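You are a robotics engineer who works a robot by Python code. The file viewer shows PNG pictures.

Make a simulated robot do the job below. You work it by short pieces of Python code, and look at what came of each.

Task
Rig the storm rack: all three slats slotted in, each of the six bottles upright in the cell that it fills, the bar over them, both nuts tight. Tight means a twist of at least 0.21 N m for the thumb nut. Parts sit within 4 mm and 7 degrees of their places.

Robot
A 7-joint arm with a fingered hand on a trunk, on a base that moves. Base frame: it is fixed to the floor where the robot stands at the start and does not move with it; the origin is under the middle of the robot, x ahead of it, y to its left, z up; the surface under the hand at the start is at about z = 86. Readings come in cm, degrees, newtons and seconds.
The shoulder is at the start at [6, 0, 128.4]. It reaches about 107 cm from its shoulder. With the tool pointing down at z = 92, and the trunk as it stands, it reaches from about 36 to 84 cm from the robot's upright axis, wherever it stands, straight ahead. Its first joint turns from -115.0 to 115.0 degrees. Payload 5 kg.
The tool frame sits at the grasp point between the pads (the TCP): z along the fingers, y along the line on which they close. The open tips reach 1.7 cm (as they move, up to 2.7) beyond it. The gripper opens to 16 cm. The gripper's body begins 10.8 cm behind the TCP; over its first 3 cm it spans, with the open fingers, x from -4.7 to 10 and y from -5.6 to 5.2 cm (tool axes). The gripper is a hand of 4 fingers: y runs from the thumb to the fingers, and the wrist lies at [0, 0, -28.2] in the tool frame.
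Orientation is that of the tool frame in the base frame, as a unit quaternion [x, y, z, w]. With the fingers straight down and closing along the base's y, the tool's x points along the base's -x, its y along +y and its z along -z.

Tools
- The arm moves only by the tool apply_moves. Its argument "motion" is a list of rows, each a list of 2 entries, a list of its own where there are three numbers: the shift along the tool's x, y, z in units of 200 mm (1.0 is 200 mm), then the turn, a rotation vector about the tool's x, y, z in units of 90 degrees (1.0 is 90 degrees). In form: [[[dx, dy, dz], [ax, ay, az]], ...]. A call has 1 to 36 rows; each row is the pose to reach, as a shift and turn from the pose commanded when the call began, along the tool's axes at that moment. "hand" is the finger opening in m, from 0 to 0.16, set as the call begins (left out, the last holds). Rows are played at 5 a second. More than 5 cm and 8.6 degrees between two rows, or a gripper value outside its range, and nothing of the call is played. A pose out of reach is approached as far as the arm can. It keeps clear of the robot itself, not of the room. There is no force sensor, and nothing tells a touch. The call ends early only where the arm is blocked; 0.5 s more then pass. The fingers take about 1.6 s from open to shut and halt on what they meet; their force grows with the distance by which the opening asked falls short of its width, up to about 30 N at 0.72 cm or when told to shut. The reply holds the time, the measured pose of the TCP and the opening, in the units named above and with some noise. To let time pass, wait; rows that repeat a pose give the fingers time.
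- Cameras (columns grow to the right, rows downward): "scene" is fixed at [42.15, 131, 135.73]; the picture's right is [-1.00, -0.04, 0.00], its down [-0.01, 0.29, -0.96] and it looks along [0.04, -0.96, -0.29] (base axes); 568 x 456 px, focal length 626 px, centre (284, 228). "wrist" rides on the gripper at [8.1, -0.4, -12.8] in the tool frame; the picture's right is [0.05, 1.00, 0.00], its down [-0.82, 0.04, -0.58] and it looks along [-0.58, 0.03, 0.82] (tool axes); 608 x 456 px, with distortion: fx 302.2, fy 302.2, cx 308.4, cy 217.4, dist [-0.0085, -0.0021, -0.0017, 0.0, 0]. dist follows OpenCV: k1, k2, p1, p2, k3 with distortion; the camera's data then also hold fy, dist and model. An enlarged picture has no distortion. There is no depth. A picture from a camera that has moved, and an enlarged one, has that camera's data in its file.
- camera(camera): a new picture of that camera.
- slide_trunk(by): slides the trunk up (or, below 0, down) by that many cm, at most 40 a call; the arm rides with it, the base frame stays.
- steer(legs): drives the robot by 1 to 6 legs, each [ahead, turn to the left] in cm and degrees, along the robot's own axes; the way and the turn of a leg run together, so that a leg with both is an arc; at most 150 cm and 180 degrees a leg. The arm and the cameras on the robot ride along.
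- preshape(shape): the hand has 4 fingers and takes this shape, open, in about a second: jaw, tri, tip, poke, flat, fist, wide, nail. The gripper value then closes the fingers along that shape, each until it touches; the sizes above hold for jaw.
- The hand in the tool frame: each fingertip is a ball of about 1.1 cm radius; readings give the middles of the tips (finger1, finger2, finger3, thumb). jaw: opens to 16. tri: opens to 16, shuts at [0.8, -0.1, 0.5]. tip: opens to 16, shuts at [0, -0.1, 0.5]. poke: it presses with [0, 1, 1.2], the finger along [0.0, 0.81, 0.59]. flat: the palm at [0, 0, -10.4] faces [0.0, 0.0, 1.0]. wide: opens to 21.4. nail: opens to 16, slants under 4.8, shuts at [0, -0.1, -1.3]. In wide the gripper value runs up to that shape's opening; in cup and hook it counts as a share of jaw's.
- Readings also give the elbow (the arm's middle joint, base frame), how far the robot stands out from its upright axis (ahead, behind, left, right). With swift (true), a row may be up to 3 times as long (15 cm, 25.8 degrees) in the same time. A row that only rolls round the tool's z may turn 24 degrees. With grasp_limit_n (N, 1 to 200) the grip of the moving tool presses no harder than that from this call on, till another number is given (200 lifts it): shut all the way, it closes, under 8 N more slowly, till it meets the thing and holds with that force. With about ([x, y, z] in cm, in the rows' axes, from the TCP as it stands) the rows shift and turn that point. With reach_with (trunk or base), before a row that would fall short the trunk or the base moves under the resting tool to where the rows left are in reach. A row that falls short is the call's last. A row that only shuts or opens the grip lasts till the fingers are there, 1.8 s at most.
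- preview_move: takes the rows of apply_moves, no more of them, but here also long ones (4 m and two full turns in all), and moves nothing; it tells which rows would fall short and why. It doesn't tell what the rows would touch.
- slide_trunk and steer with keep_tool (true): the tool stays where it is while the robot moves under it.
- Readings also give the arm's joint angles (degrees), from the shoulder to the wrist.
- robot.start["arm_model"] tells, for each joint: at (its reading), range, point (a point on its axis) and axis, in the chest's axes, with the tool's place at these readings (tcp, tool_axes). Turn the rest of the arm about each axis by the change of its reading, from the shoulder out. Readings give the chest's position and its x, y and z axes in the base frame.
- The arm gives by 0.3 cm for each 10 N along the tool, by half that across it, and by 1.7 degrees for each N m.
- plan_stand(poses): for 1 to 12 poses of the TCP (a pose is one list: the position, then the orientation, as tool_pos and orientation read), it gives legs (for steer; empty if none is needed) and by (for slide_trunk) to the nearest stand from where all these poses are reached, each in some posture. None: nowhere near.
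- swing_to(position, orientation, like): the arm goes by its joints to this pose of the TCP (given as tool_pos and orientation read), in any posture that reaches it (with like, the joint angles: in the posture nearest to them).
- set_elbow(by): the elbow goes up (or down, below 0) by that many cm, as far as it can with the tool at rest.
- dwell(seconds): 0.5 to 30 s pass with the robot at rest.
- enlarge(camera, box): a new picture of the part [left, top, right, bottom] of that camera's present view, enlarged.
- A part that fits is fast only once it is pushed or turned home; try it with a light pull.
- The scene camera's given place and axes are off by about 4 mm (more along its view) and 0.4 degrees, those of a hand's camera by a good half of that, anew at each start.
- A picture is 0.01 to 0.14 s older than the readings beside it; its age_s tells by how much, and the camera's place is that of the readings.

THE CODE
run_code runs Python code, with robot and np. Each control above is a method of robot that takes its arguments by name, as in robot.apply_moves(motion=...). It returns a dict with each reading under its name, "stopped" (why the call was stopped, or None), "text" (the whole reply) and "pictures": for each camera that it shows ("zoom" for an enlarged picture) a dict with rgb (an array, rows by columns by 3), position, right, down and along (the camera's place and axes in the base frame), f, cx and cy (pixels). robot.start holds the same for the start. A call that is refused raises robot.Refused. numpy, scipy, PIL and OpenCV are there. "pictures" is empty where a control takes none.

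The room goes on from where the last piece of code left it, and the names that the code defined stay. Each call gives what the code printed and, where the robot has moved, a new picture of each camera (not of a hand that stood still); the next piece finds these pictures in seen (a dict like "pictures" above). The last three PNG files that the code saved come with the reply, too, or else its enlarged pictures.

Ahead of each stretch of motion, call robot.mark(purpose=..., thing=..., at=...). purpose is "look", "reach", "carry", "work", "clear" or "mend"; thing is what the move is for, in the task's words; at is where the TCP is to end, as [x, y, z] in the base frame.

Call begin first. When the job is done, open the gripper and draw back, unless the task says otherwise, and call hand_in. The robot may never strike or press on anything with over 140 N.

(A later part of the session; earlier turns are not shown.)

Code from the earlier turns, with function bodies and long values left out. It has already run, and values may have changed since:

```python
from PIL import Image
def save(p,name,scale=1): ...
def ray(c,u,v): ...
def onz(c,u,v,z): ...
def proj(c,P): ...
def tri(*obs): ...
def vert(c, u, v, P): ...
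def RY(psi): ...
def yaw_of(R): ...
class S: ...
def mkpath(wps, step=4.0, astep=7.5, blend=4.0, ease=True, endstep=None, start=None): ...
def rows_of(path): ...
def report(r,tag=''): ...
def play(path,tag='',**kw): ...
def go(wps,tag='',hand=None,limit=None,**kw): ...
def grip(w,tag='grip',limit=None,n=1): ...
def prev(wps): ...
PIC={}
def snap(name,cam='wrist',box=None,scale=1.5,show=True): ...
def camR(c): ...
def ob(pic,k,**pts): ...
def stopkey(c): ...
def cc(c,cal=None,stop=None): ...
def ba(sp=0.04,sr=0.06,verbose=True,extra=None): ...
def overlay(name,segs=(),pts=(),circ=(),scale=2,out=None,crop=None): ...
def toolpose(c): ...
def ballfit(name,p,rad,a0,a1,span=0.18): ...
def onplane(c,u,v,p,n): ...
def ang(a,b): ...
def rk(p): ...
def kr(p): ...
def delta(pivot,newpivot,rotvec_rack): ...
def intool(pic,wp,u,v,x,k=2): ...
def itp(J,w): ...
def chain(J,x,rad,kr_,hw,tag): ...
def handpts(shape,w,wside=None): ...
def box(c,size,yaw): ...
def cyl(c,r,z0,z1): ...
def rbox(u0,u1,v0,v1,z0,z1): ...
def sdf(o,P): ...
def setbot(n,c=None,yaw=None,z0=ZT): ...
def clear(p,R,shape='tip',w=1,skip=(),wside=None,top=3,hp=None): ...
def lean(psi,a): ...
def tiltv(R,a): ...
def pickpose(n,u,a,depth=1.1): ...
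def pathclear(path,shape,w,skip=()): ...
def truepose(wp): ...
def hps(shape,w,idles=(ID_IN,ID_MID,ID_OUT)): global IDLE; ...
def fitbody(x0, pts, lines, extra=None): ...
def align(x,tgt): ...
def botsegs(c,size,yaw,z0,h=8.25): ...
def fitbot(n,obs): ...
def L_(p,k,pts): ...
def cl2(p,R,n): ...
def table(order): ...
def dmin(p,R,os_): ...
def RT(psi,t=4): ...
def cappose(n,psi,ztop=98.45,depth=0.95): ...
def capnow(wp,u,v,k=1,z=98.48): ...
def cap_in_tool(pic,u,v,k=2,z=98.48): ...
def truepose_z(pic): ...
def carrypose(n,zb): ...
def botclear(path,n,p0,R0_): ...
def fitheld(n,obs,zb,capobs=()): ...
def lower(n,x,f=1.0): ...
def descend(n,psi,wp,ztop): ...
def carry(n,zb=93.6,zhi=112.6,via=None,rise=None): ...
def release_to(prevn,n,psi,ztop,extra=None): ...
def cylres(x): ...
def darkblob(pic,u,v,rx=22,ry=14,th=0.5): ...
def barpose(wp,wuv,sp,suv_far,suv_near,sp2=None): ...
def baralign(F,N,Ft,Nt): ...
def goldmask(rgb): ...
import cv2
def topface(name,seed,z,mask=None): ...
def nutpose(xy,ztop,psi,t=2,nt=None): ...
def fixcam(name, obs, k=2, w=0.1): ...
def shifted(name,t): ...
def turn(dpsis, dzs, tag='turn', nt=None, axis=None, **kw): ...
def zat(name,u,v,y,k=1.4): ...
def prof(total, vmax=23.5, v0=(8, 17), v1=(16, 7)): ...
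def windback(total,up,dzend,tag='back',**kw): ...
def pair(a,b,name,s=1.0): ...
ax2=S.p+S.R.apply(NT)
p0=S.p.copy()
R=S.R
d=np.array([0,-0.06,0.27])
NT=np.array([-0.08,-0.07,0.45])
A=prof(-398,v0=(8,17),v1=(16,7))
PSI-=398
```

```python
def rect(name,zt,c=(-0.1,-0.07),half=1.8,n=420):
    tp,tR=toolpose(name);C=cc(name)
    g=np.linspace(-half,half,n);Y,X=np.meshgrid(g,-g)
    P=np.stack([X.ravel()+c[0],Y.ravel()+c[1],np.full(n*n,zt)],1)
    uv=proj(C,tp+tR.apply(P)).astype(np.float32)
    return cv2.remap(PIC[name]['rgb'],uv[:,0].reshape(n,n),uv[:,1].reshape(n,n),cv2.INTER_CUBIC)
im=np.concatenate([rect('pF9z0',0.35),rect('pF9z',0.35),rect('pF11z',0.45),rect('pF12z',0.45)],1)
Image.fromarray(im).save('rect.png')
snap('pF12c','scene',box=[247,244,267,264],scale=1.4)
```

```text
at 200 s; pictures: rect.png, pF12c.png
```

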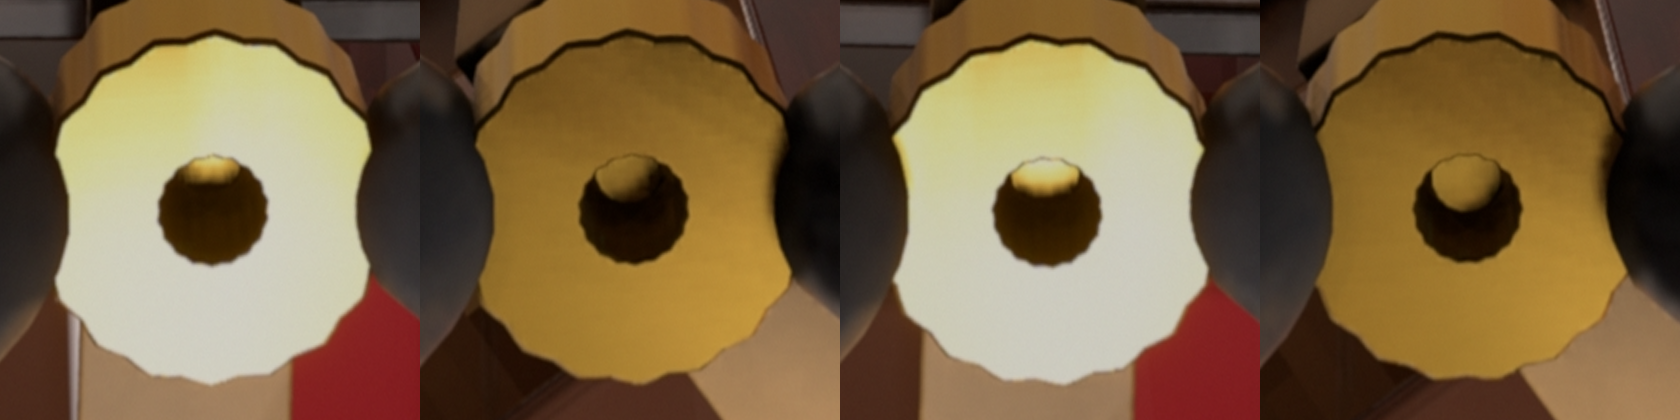

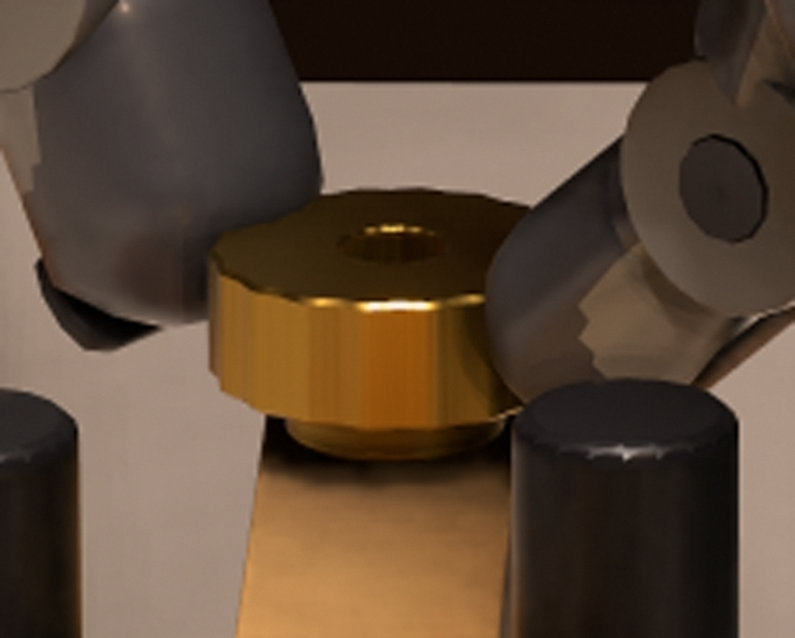

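```python
grip(3.9,'open')
snap('pF13s','scene',box=[235,225,280,270],scale=1.4,show=False)
windback(398,0.8,0.10);PSI+=398
grip(0,'squeeze',limit=24)
snap('pF14z','wrist',box=[250,120,370,240],scale=1.2)
snap('pF14s','scene',box=[235,225,280,270],scale=1.4)
snap('pF14w','wrist',show=False)
print(toolpose('pF14z')[0],S.p,PSI)
```

```text
open t 201.3 stop None pos [51.23, 22.93, 99.52] err [ 0.08 -0.06 -0.05] rot err [ 0.   -0.   -0.05] yaw 55.9 w 3.88 
   J [-78.4, 65.4, -70.4, 111.2, 50.9, 75.6, 168.4] tips [[2.93, 11.47, -0.73], [0.01, 2.98, 0.6], [-2.95, 12.24, -1.13], [0.01, -3.2, 0.36]]
back t 206.0 stop None pos [51.21, 22.81, 99.6] err [ 0.03 -0.13 -0.07] rot err [ 0.08 -0.08 -0.03] yaw 94.0 w 3.89 
   J [-8.3, 37.1, 22.4, 111.3, -33.8, 41.6, -149.2] tips [[3.04, 12.5, -1.5], [0.01, 2.98, 0.6], [-2.93, 12.56, -1.44], [0.01, -3.2, 0.36]]
squeeze t 207.1 stop None pos [51.23, 22.76, 99.55] err [ 0.05 -0.18 -0.12] rot err [ 0.08 -0.08 -0.03] yaw 94.0 w 2.49 
   J [-8.3, 37.2, 22.3, 111.3, -33.8, 41.6, -149.2] tips [[2.99, 11.88, -0.96], [-0.01, 2.25, 0.58], [-3.01, 11.98, -1.04], [-0.04, -2.48, 0.43]]
[51.25 22.79 99.6 ] [51.18 22.94 99.67] 94.0
at 207 s; pictures: scene, wrist, pF14z.png, pF14s.png
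```

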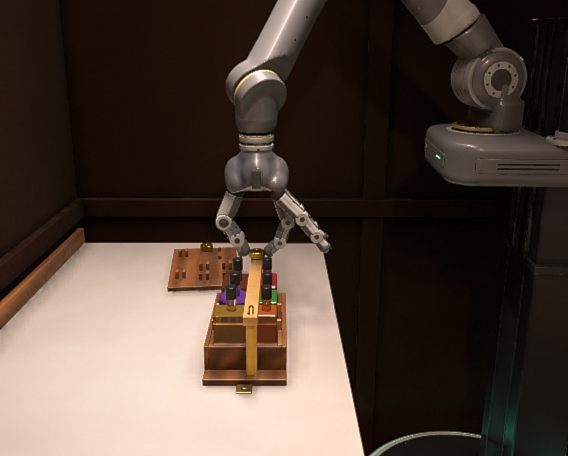

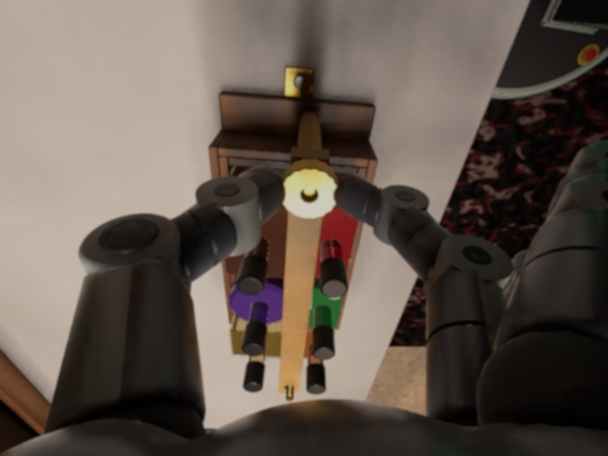

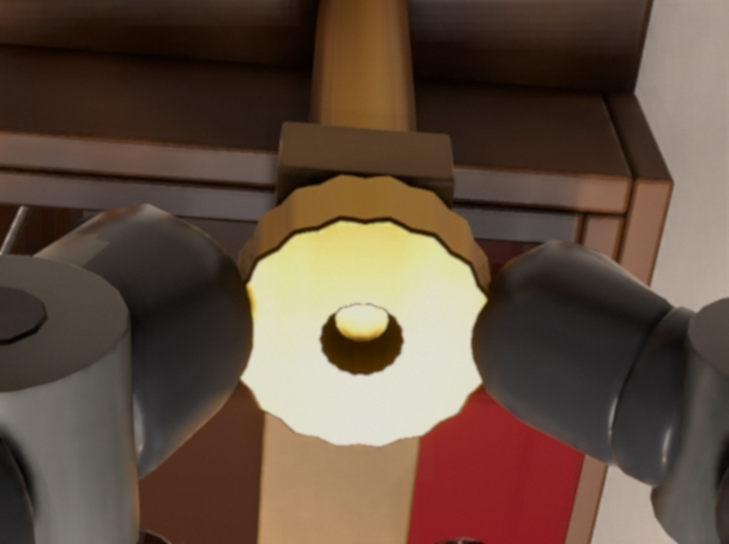

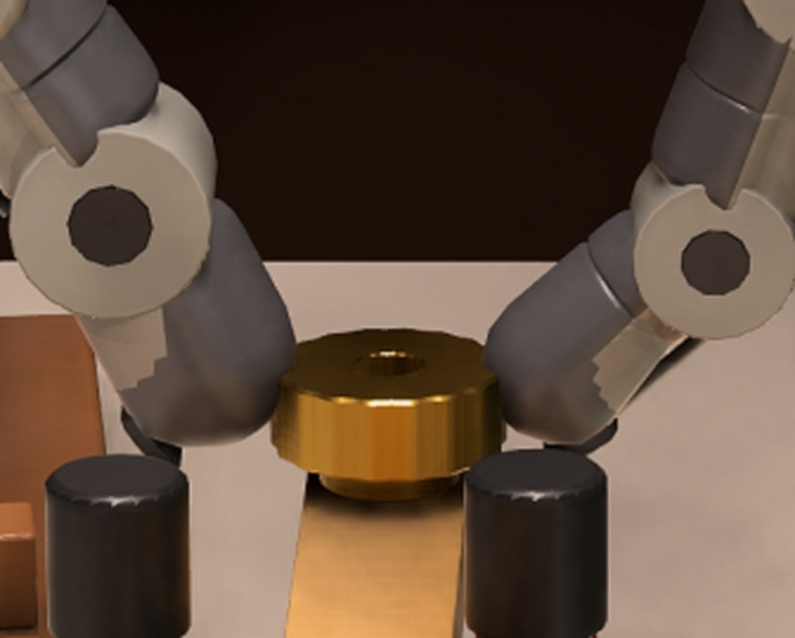

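```python
NT=np.array([-0.08,-0.07,0.55])
A=prof(-160,v0=(8,17),v1=(14,7))
turn(A,A/160*0.055-0.08,'stroke4');PSI-=160
snap('pF15z','wrist',box=[250,120,370,240],scale=1.2,show=False)
snap('pF15s','scene',box=[235,225,280,270],scale=1.4)
snap('pF15w','wrist',show=False)
Image.fromarray(np.concatenate([rect('pF14z',0.55),rect('pF15z',0.55)],1)).save('rect.png')
def camyaw(n): return yaw_of(toolpose(n)[1])-yaw_of(PIC[n]['cmd'][1])
print(toolpose('pF15z')[0],S.p,PSI,camyaw('pF14z'),camyaw('pF15z'),camyaw('pF15w'))
```

```text
stroke4 t 209.4 stop None pos [51.29, 23.14, 99.31] err [ 0.01  0.02 -0.23] rot err [ 0.25 -0.03 -0.59] yaw -66.6 w 2.53 
   J [-40.7, 36.5, -16.9, 110.9, 7.5, 40.7, -21.8] tips [[3.03, 10.77, -0.09], [-0.01, 2.25, 0.58], [-3.0, 9.94, 0.27], [0.0, -2.38, 0.28]]
[51.29 23.15 99.4 ] [51.28 23.12 99.54] -66.0 0.11860064030796025 -0.522506285964198 -0.522506285964198
at 209 s; pictures: scene, wrist, pF15s.png, rect.png
```

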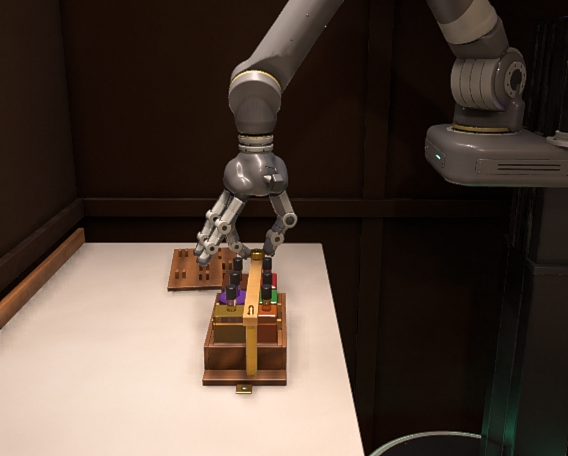

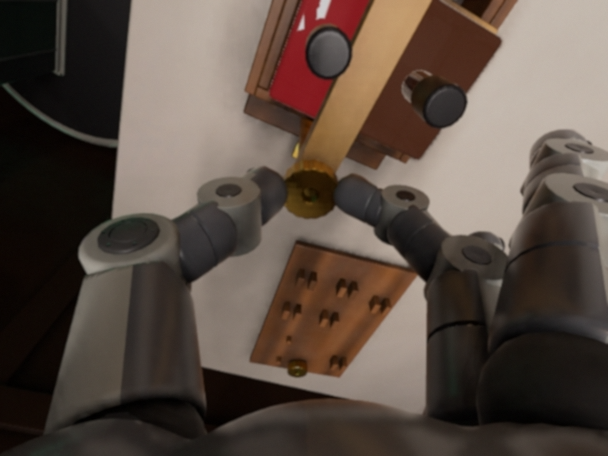

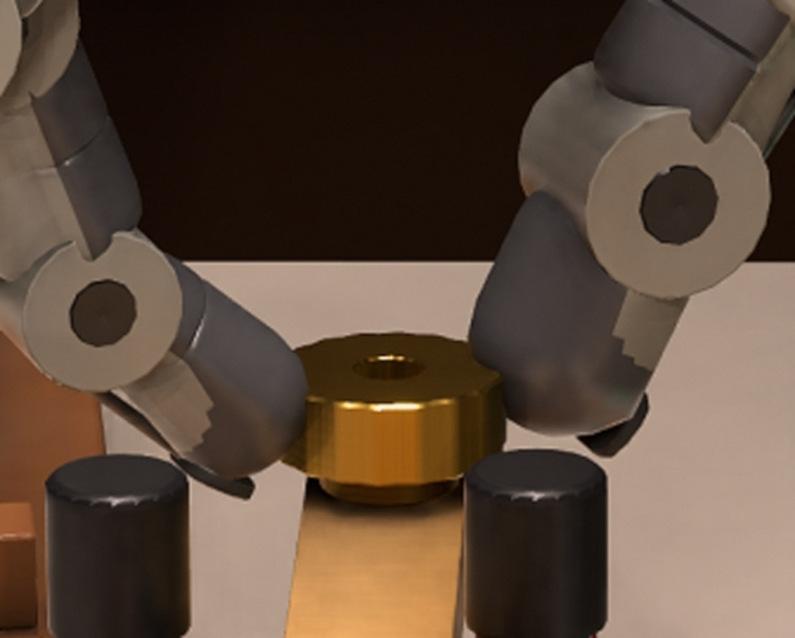

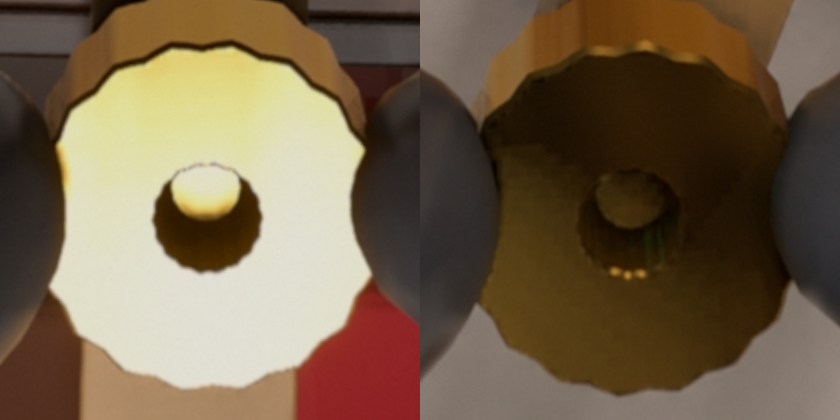

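```python
A=-np.array([6,16,28,40,50,57,60.])
turn(A,A/360*0.125,'stroke4b');PSI-=60
snap('pF16z','wrist',box=[250,120,370,240],scale=1.2,show=False)
snap('pF16s','scene',box=[235,225,280,270],scale=1.4)
snap('pF16w','wrist',show=False)
Image.fromarray(np.concatenate([rect('pF14z',0.55),rect('pF15z',0.55),rect('pF16z',0.55)],1)).save('rect.png')
print(toolpose('pF16z')[0],S.p,PSI,camyaw('pF16z'))
```

```text
stroke4b t 211.2 stop None pos [51.36, 23.02, 99.41] err [ 0.01 -0.02 -0.11] rot err [ 0.1  -0.2  -0.15] yaw -126.2 w 2.53 
   J [-53.3, 40.3, -32.5, 110.8, 22.3, 44.8, 24.2] tips [[3.03, 10.77, -0.09], [-0.01, 2.25, 0.58], [-3.0, 9.94, 0.27], [0.0, -2.38, 0.28]]
[51.42 23.08 99.53] [51.35 23.04 99.52] -126.0 -0.02079709082629222
at 211 s; pictures: scene, wrist, pF16s.png, rect.png
```

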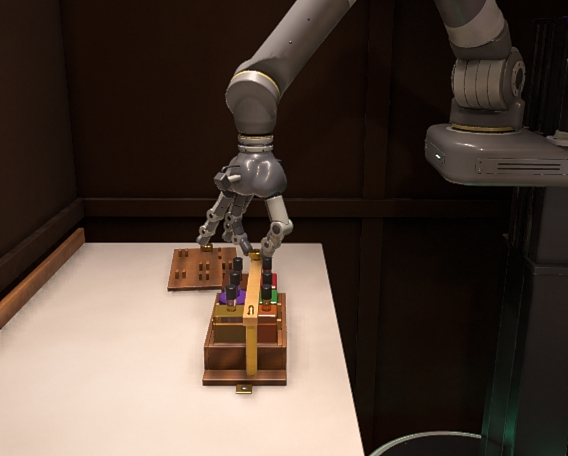

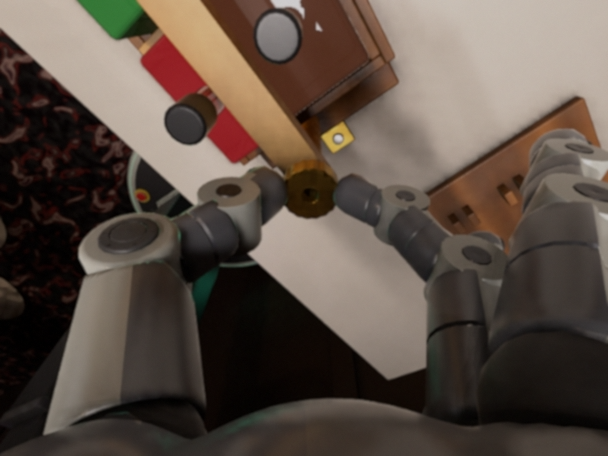

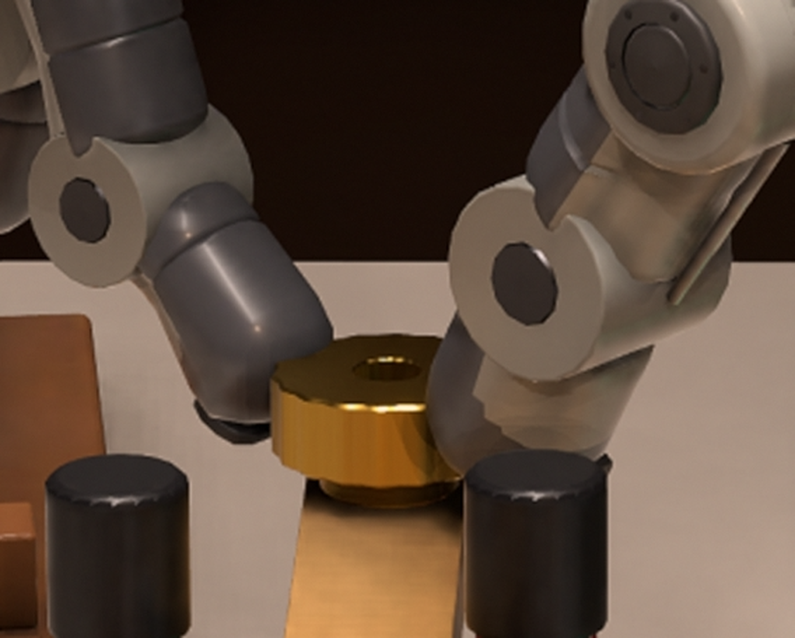

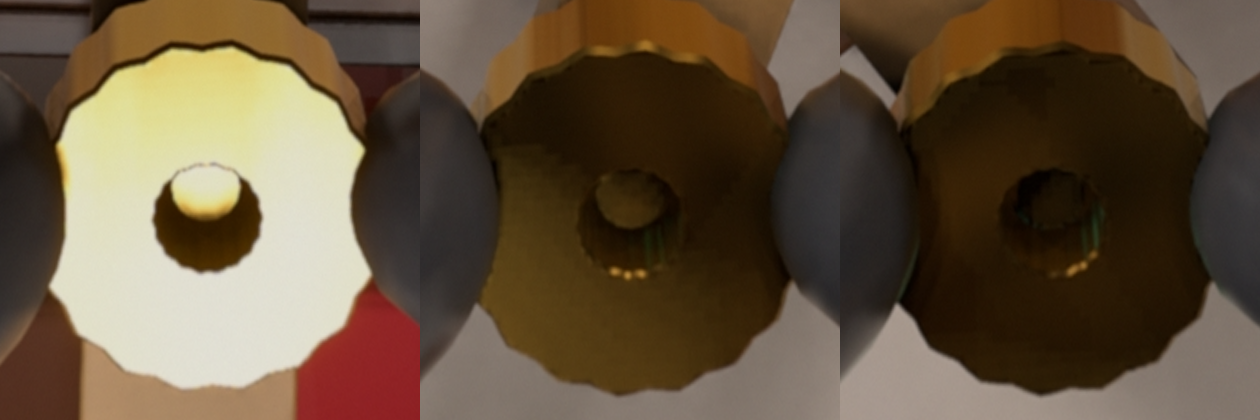

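```python
def step(a,name,prevs):
    global PSI
    A=-np.array([0.1,0.3,0.55,0.78,0.94,1.0])*a
    turn(A,A/360*0.125,name);PSI-=a
    snap(name+'z','wrist',box=[250,120,370,240],scale=1.2,show=False)
    snap(name+'s','scene',box=SBOX,scale=1.4)
    snap(name+'w','wrist',show=False)
    Image.fromarray(np.concatenate([rect(n+'z',0.55) for n in prevs+[name]],1)).save('rect.png')
    print(toolpose(name+'z')[0],S.p,PSI,camyaw(name+'z'))
SBOX=[235,225,280,270]
step(50,'pF17',['pF15','pF16'])
```

```text
pF17 t 212.7 stop None pos [51.44, 22.8, 99.27] err [ 0.11 -0.16 -0.23] rot err [-0.23 -0.01  0.01] yaw -176.0 w 2.51 
   J [-62.3, 45.3, -44.4, 110.6, 32.5, 50.9, 63.5] tips [[3.03, 10.77, -0.09], [-0.01, 2.25, 0.58], [-3.0, 9.94, 0.27], [0.0, -2.38, 0.28]]
[51.47 22.92 99.39] [51.33 22.96 99.5 ] -176.0 0.1371516883988022
at 213 s; pictures: scene, wrist, pF17s.png, rect.png
```

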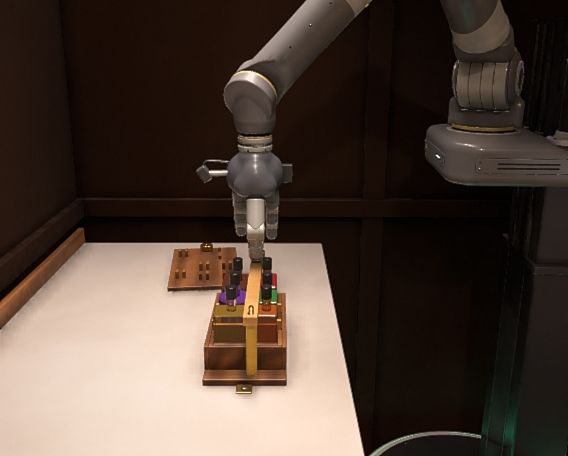

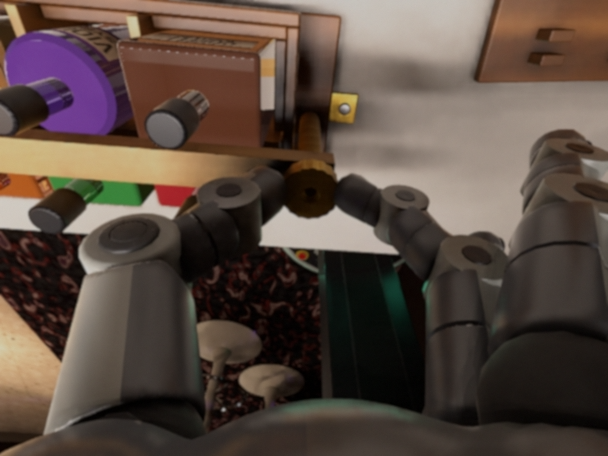

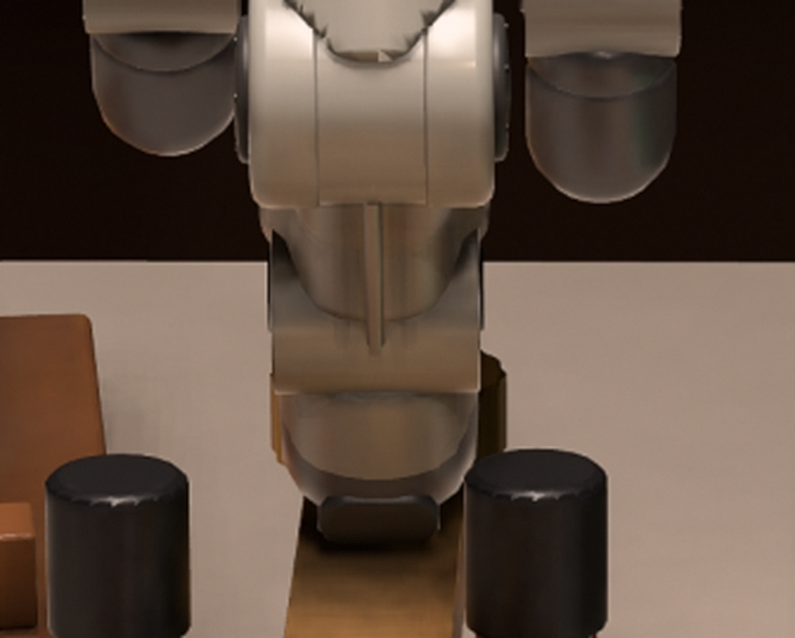

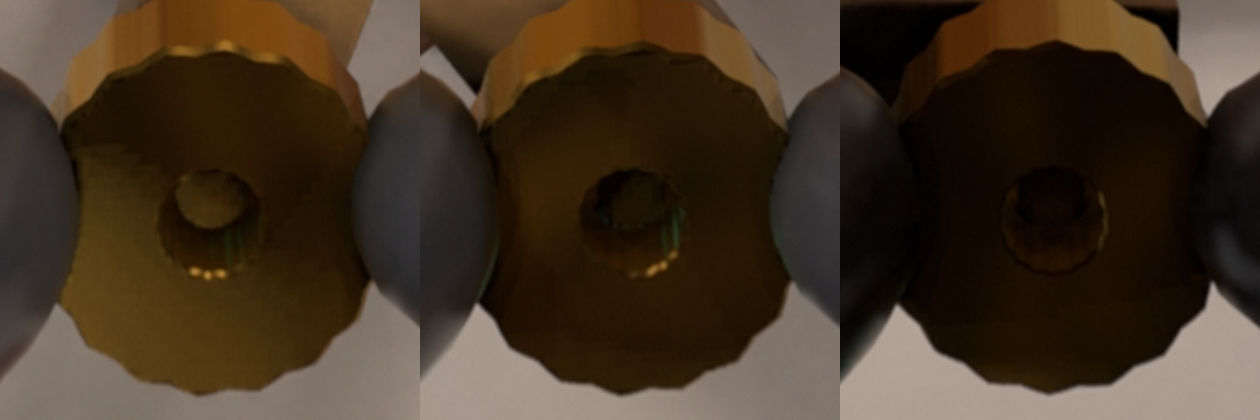

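```python
step(30,'pF18',['pF16','pF17'])
```

```text
pF18 t 214.1 stop None pos [51.42, 22.78, 99.27] err [ 0.13 -0.14 -0.22] rot err [ 0.06 -0.25 -0.02] yaw 154.0 w 2.5 
   J [-67.6, 49.4, -51.9, 111.0, 39.1, 55.6, 86.5] tips [[3.03, 10.77, -0.09], [-0.01, 2.25, 0.58], [-3.0, 9.94, 0.27], [0.0, -2.38, 0.28]]
[51.35 22.99 99.36] [51.29 22.92 99.49] -206.0 0.20994714198161546
at 214 s; pictures: scene, wrist, pF18s.png, rect.png
```

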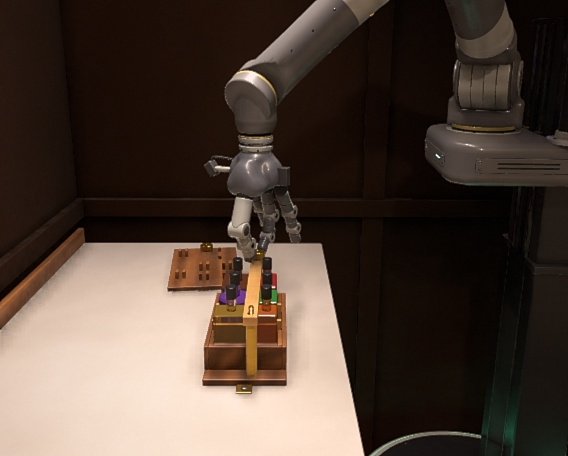

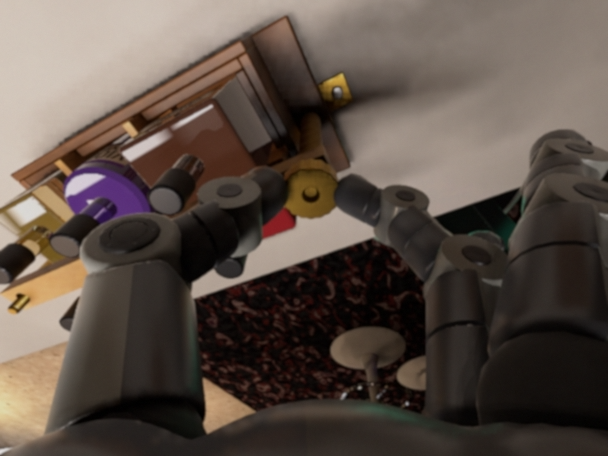

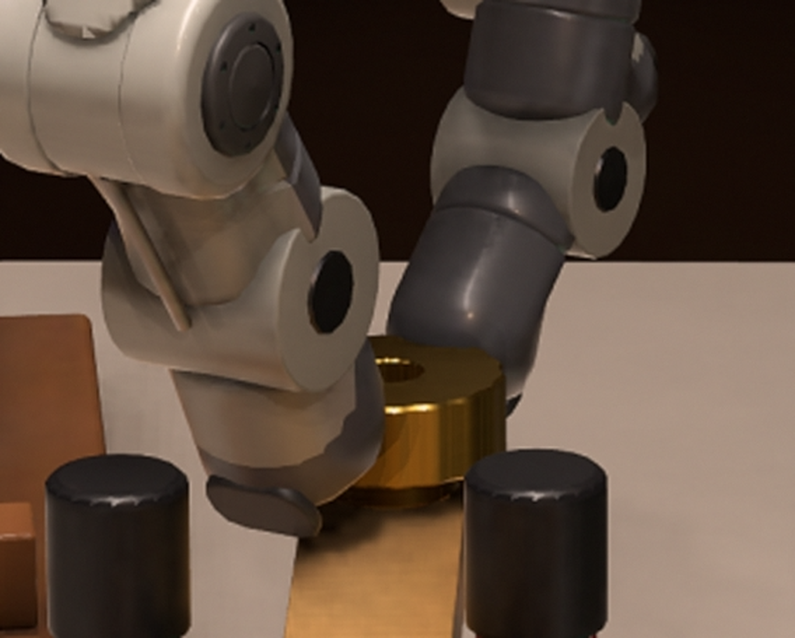

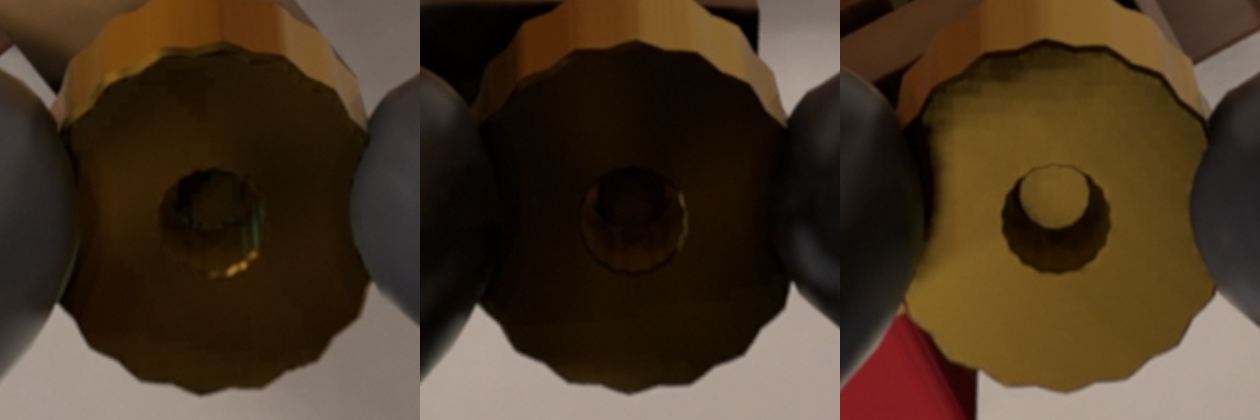

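```python
from scipy.ndimage import map_coordinates,gaussian_filter
def phase(name,zt=0.55,show=False):
    im=rect(name,zt).astype(float);n=im.shape[0];sc=(n-1)/3.6
    L=gaussian_filter(np.log(im+8),(1,1,0))
    c=np.array([n/2+3,n/2+8.])
    th=np.radians(np.concatenate([np.arange(35,146,1.),np.arange(215,326,1.)]))
    for it in range(3):
        rr=np.arange(1.33*sc,1.62*sc,0.5) if it==0 else np.arange(r0-9,r0+9,0.5)
        X=c[0]+np.outer(np.cos(th),rr);Y=c[1]-np.outer(np.sin(th),rr)
        G=sum(np.gradient(map_coordinates(L[...,k],[Y,X],order=1,mode='nearest'),axis=1)**2 for k in range(3))
        r=rr[G.argmax(1)]
        A=np.c_[np.ones(len(th)),np.cos(th),np.sin(th),np.cos(2*th),np.cos(18*th),np.sin(18*th)]
        w=np.ones(len(th))
        for _ in range(8):
            s=np.linalg.lstsq(A*w[:,None],r*w,rcond=None)[0];w=1/np.sqrt(1+((A@s-r)/1.2)**2)
        c=c+[s[1],-s[2]];r0=s[0]-0.6*s[3]
    return round(float(np.degrees(np.arctan2(s[5],s[4]))/18%20),2),round(float(np.hypot(s[4],s[5])),2),c.round(1),round(r0/sc,3)
for n in ['pF9z0','pF9z','pF11z','pF12z','pF14z','pF15z','pF16z','pF17z','pF18z']:
    print(n,phase(n),round(yaw_of(toolpose(n)[1]),2))
```

```text
pF9z0 (9.3, 2.8, array([213.5, 223.5]), np.float64(1.501)) 93.86
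pF9z (12.27, 2.65, array([212.4, 221.6]), np.float64(1.52)) 55.98
pF11z (15.95, 2.73, array([207.5, 218.5]), np.float64(1.479)) 94.06
pF12z (19.6, 2.57, array([205.5, 213.3]), np.float64(1.498)) 56.04
pF14z (1.81, 2.77, array([207.2, 217.2]), np.float64(1.467)) 94.12
pF15z (5.72, 2.63, array([211.7, 221.7]), np.float64(1.467)) -66.52
pF16z (5.77, 2.76, array([211.9, 217.7]), np.float64(1.484)) -126.02
pF17z (8.85, 2.78, array([211.4, 216.1]), np.float64(1.484)) -175.86
pF18z (13.47, 2.76, array([213.9, 216.1]), np.float64(1.497)) 154.21
at 214 s; pictures: none, as the robot has not moved
```

```python
def step(a,name,prevs,n=None):
    global PSI
    fr=[0.1,0.3,0.55,0.78,0.94,1.0] if a>25 else [0.3,0.7,1.0]
    A=-np.array(fr)*a
    turn(A,A/360*0.125,name);PSI-=a
    snap(name+'z','wrist',box=[250,120,370,240],scale=1.2,show=False)
    snap(name+'s','scene',box=SBOX,scale=1.4)
    snap(name+'w','wrist',show=False)
    Image.fromarray(np.concatenate([rect(n+'z',0.55) for n in prevs+[name]],1)).save('rect.png')
    print(toolpose(name+'z')[0],S.p,PSI,'yaw err',camyaw(name+'z'))
    for n in prevs+[name]: print(n,phase(n+'z'))
step(12,'pF19',['pF17','pF18'])
```

```text
pF19 t 214.9 stop None pos [51.28, 22.82, 99.42] err [ 0.01 -0.1  -0.06] rot err [ 0.33 -0.11  0.55] yaw 142.5 w 2.5 
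   J [-69.1, 51.0, -54.3, 111.1, 41.0, 57.8, 95.7] tips [[3.03, 10.77, -0.09], [-0.01, 2.25, 0.58], [-3.0, 9.94, 0.27], [0.0, -2.38, 0.28]]
[51.39 23.06 99.53] [51.27 22.92 99.48] -218.0 yaw err 0.5624332024056002
pF17 (8.85, 2.78, array([211.4, 216.1]), np.float64(1.484))
pF18 (13.47, 2.76, array([213.9, 216.1]), np.float64(1.497))
pF19 (15.4, 2.69, array([214.8, 213.8]), np.float64(1.473))
at 215 s; pictures: scene, wrist, pF19s.png, rect.png
```

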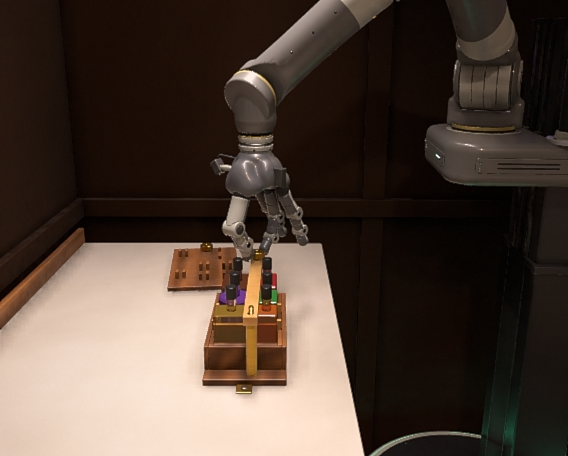

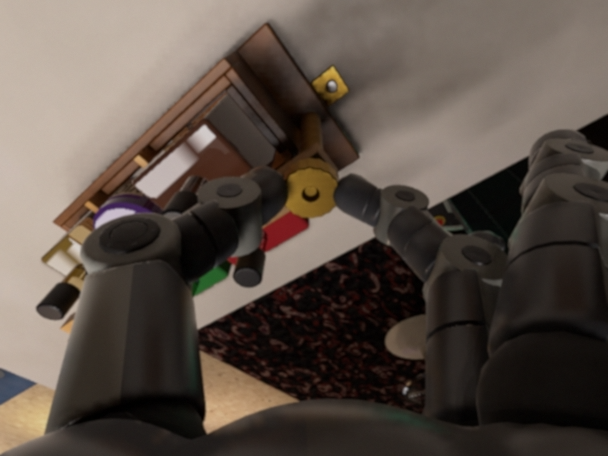

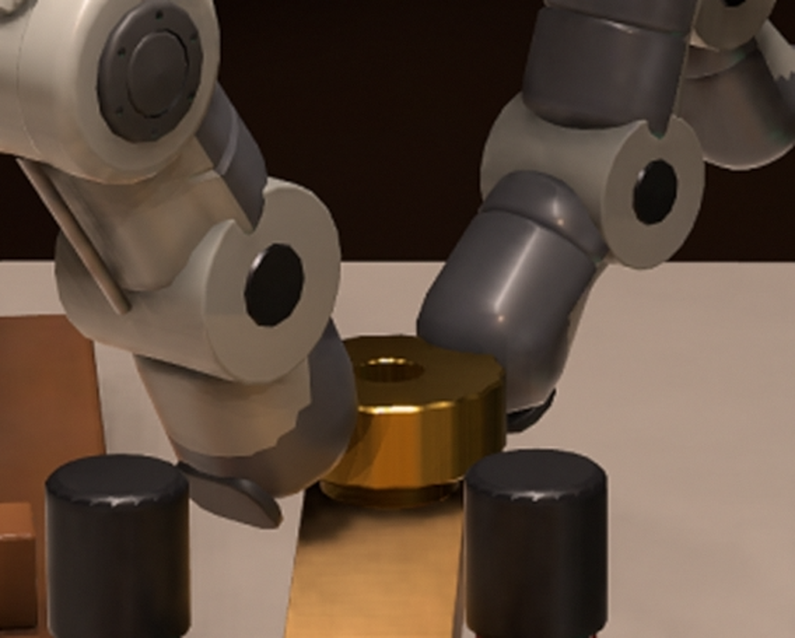

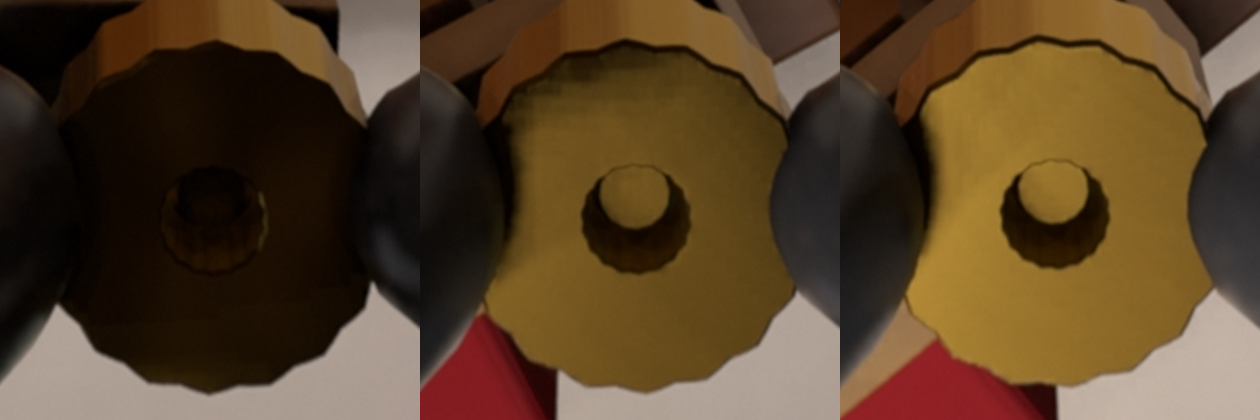

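```python
step(18,'pF20',['pF18','pF19'])
```

```text
pF20 t 215.8 stop None pos [51.24, 22.82, 99.43] err [ 0.   -0.09 -0.05] rot err [ 0.26 -0.01  0.72] yaw 124.7 w 2.5 
   J [-71.6, 53.8, -58.1, 111.1, 43.6, 61.2, 110.4] tips [[3.03, 10.77, -0.09], [0.03, 2.1, 0.56], [-3.0, 9.94, 0.27], [0.0, -2.38, 0.28]]
[51.32 22.86 99.46] [51.24 22.91 99.48] -236.0 yaw err 0.7036603109054624
pF18 (13.47, 2.76, array([213.9, 216.1]), np.float64(1.497))
pF19 (15.4, 2.69, array([214.8, 213.8]), np.float64(1.473))
pF20 (19.08, 2.69, array([213. , 209.3]), np.float64(1.472))
at 216 s; pictures: scene, wrist, pF20s.png, rect.png
```

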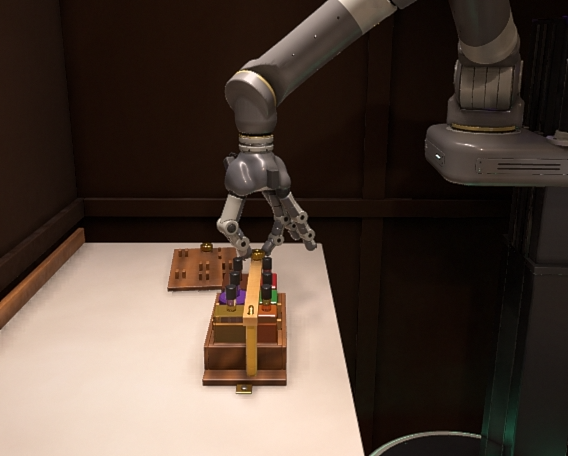

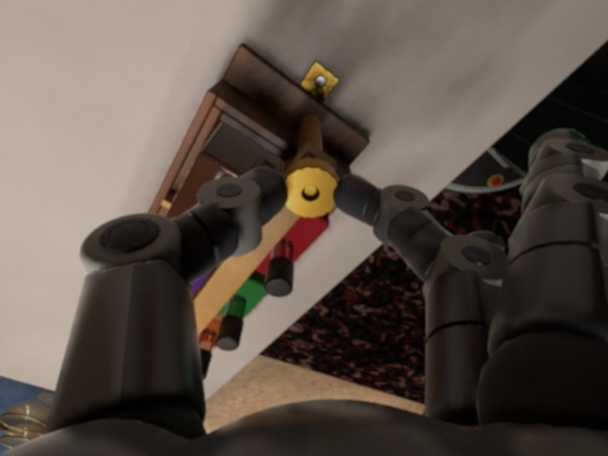

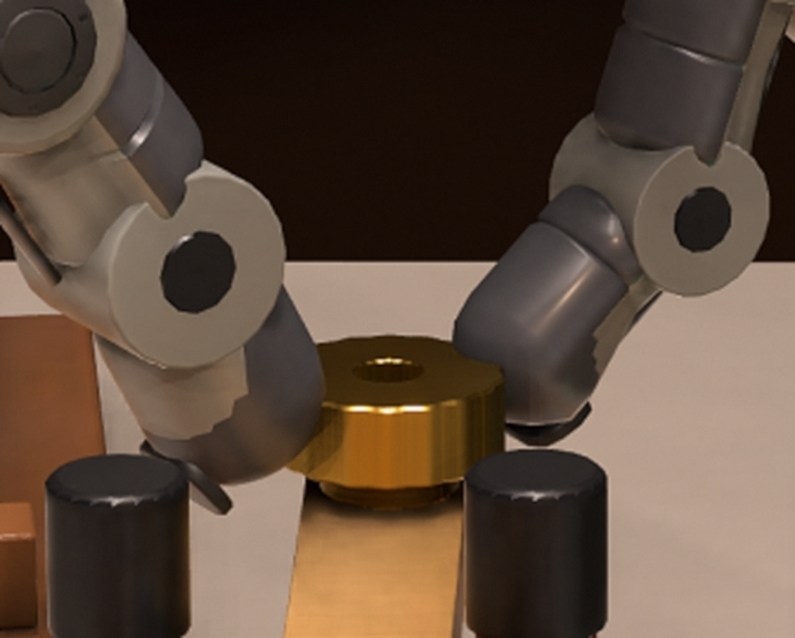

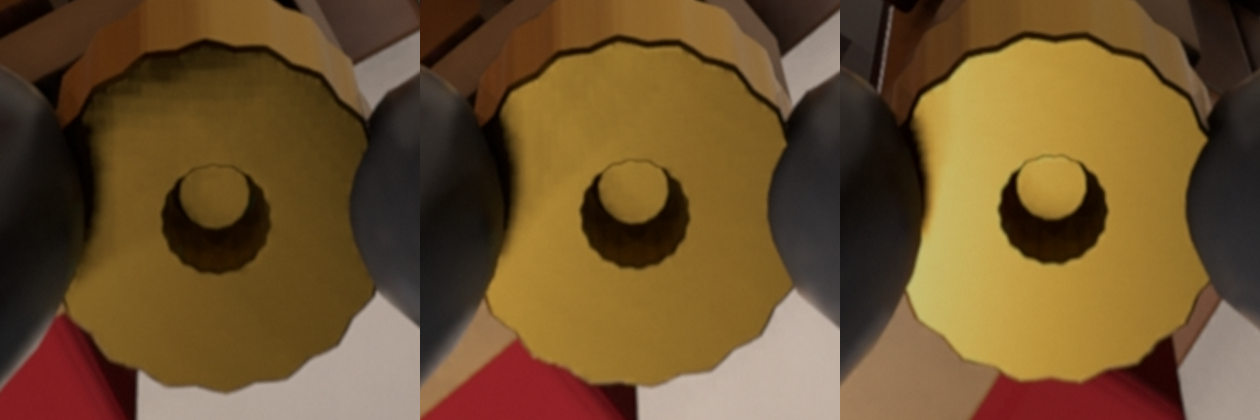

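```python
step(16,'pF21',['pF19','pF20'])
```

```text
pF21 t 216.8 stop None pos [51.23, 22.84, 99.44] err [ 0.02 -0.08 -0.03] rot err [ 0.28 -0.2   0.55] yaw 108.6 w 2.5 
   J [-73.5, 56.4, -61.2, 111.2, 46.0, 64.3, 123.6] tips [[3.03, 10.77, -0.09], [-0.07, 2.13, 0.6], [-3.0, 9.94, 0.27], [0.0, -2.38, 0.28]]
[51.31 23.   99.35] [51.21 22.92 99.47] -252.0 yaw err 0.5411058265481472
pF19 (15.4, 2.69, array([214.8, 213.8]), np.float64(1.473))
pF20 (19.08, 2.69, array([213. , 209.3]), np.float64(1.472))
pF21 (2.23, 2.81, array([214.7, 206.1]), np.float64(1.467))
at 217 s; pictures: scene, wrist, pF21s.png, rect.png
```

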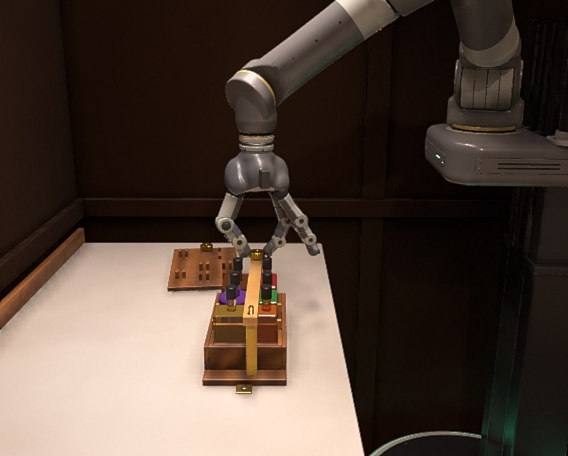

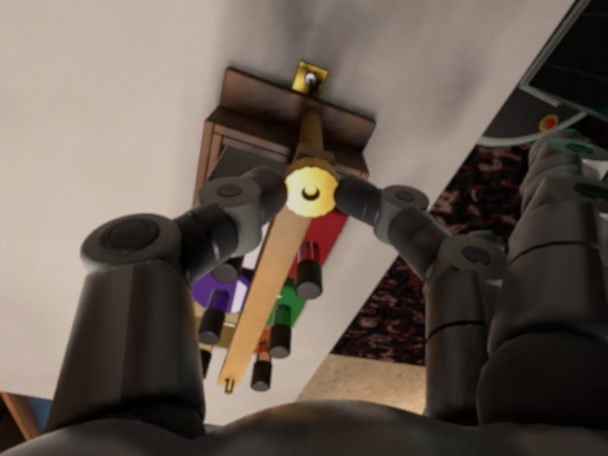

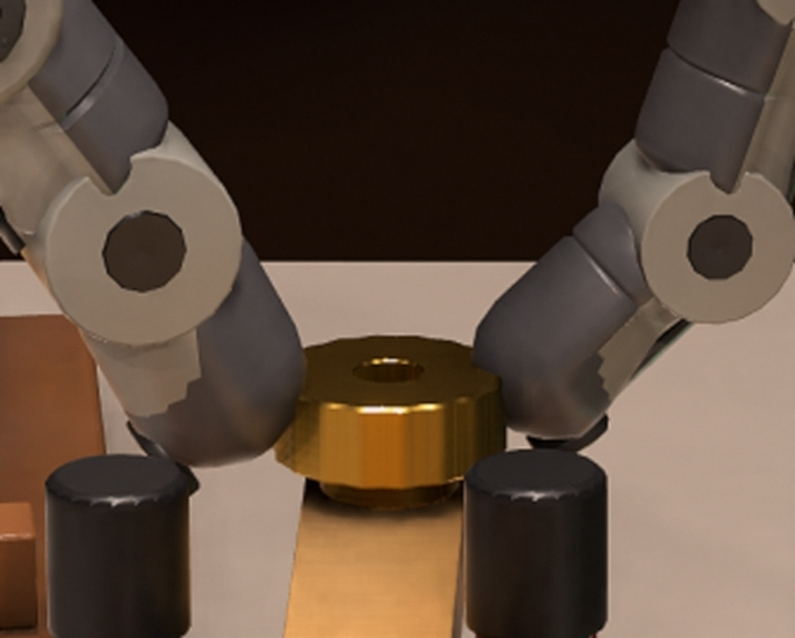

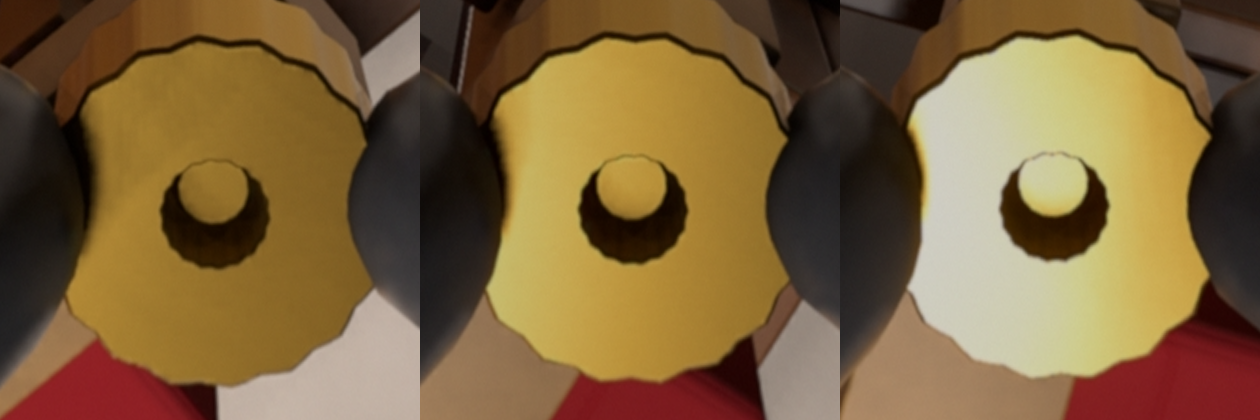

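```python
def relrot(a,b,mask_rows=None):
    # rigid motion of the wrist camera between two full pictures, from points on the table, the rack and the floor
    A=cv2.cvtColor(PIC[a]['rgb'],cv2.COLOR_RGB2GRAY);B=cv2.cvtColor(PIC[b]['rgb'],cv2.COLOR_RGB2GRAY)
    return A,B
snap('pF21w','wrist',show=False)
for i in range(3): snap('pF21w%d'%i,'wrist',show=False)
grip(3.9,'open')
snap('pF22z','wrist',box=[250,120,370,240],scale=1.2,show=False)
snap('pF22s','scene',box=SBOX,scale=1.4)
for i in range(3): snap('pF22w%d'%i,'wrist',show=False)
print([round(camyaw('pF21w%d'%i),2) for i in range(3)],[round(camyaw('pF22w%d'%i),2) for i in range(3)],phase('pF22z'))
pair('pF21w0','pF22w0','pairw.png',1.3)
```

```text
open t 218.3 stop None pos [51.17, 22.96, 99.31] err [-0.04  0.04 -0.16] rot err [ 0.23  0.12 -0.02] yaw 108.0 w 4.07 
   J [-73.5, 56.6, -61.2, 111.2, 46.0, 64.6, 124.1] tips [[3.06, 11.78, -0.92], [0.0, 2.94, 0.66], [-2.97, 12.02, -1.15], [0.01, -3.28, 0.4]]
[np.float64(0.54), np.float64(0.54), np.float64(0.54)] [np.float64(0.09), np.float64(0.09), np.float64(0.09)] (2.71, 2.76, array([205.5, 213.2]), np.float64(1.48))
at 218 s; pictures: scene, wrist, pF22s.png, pairw.png
```

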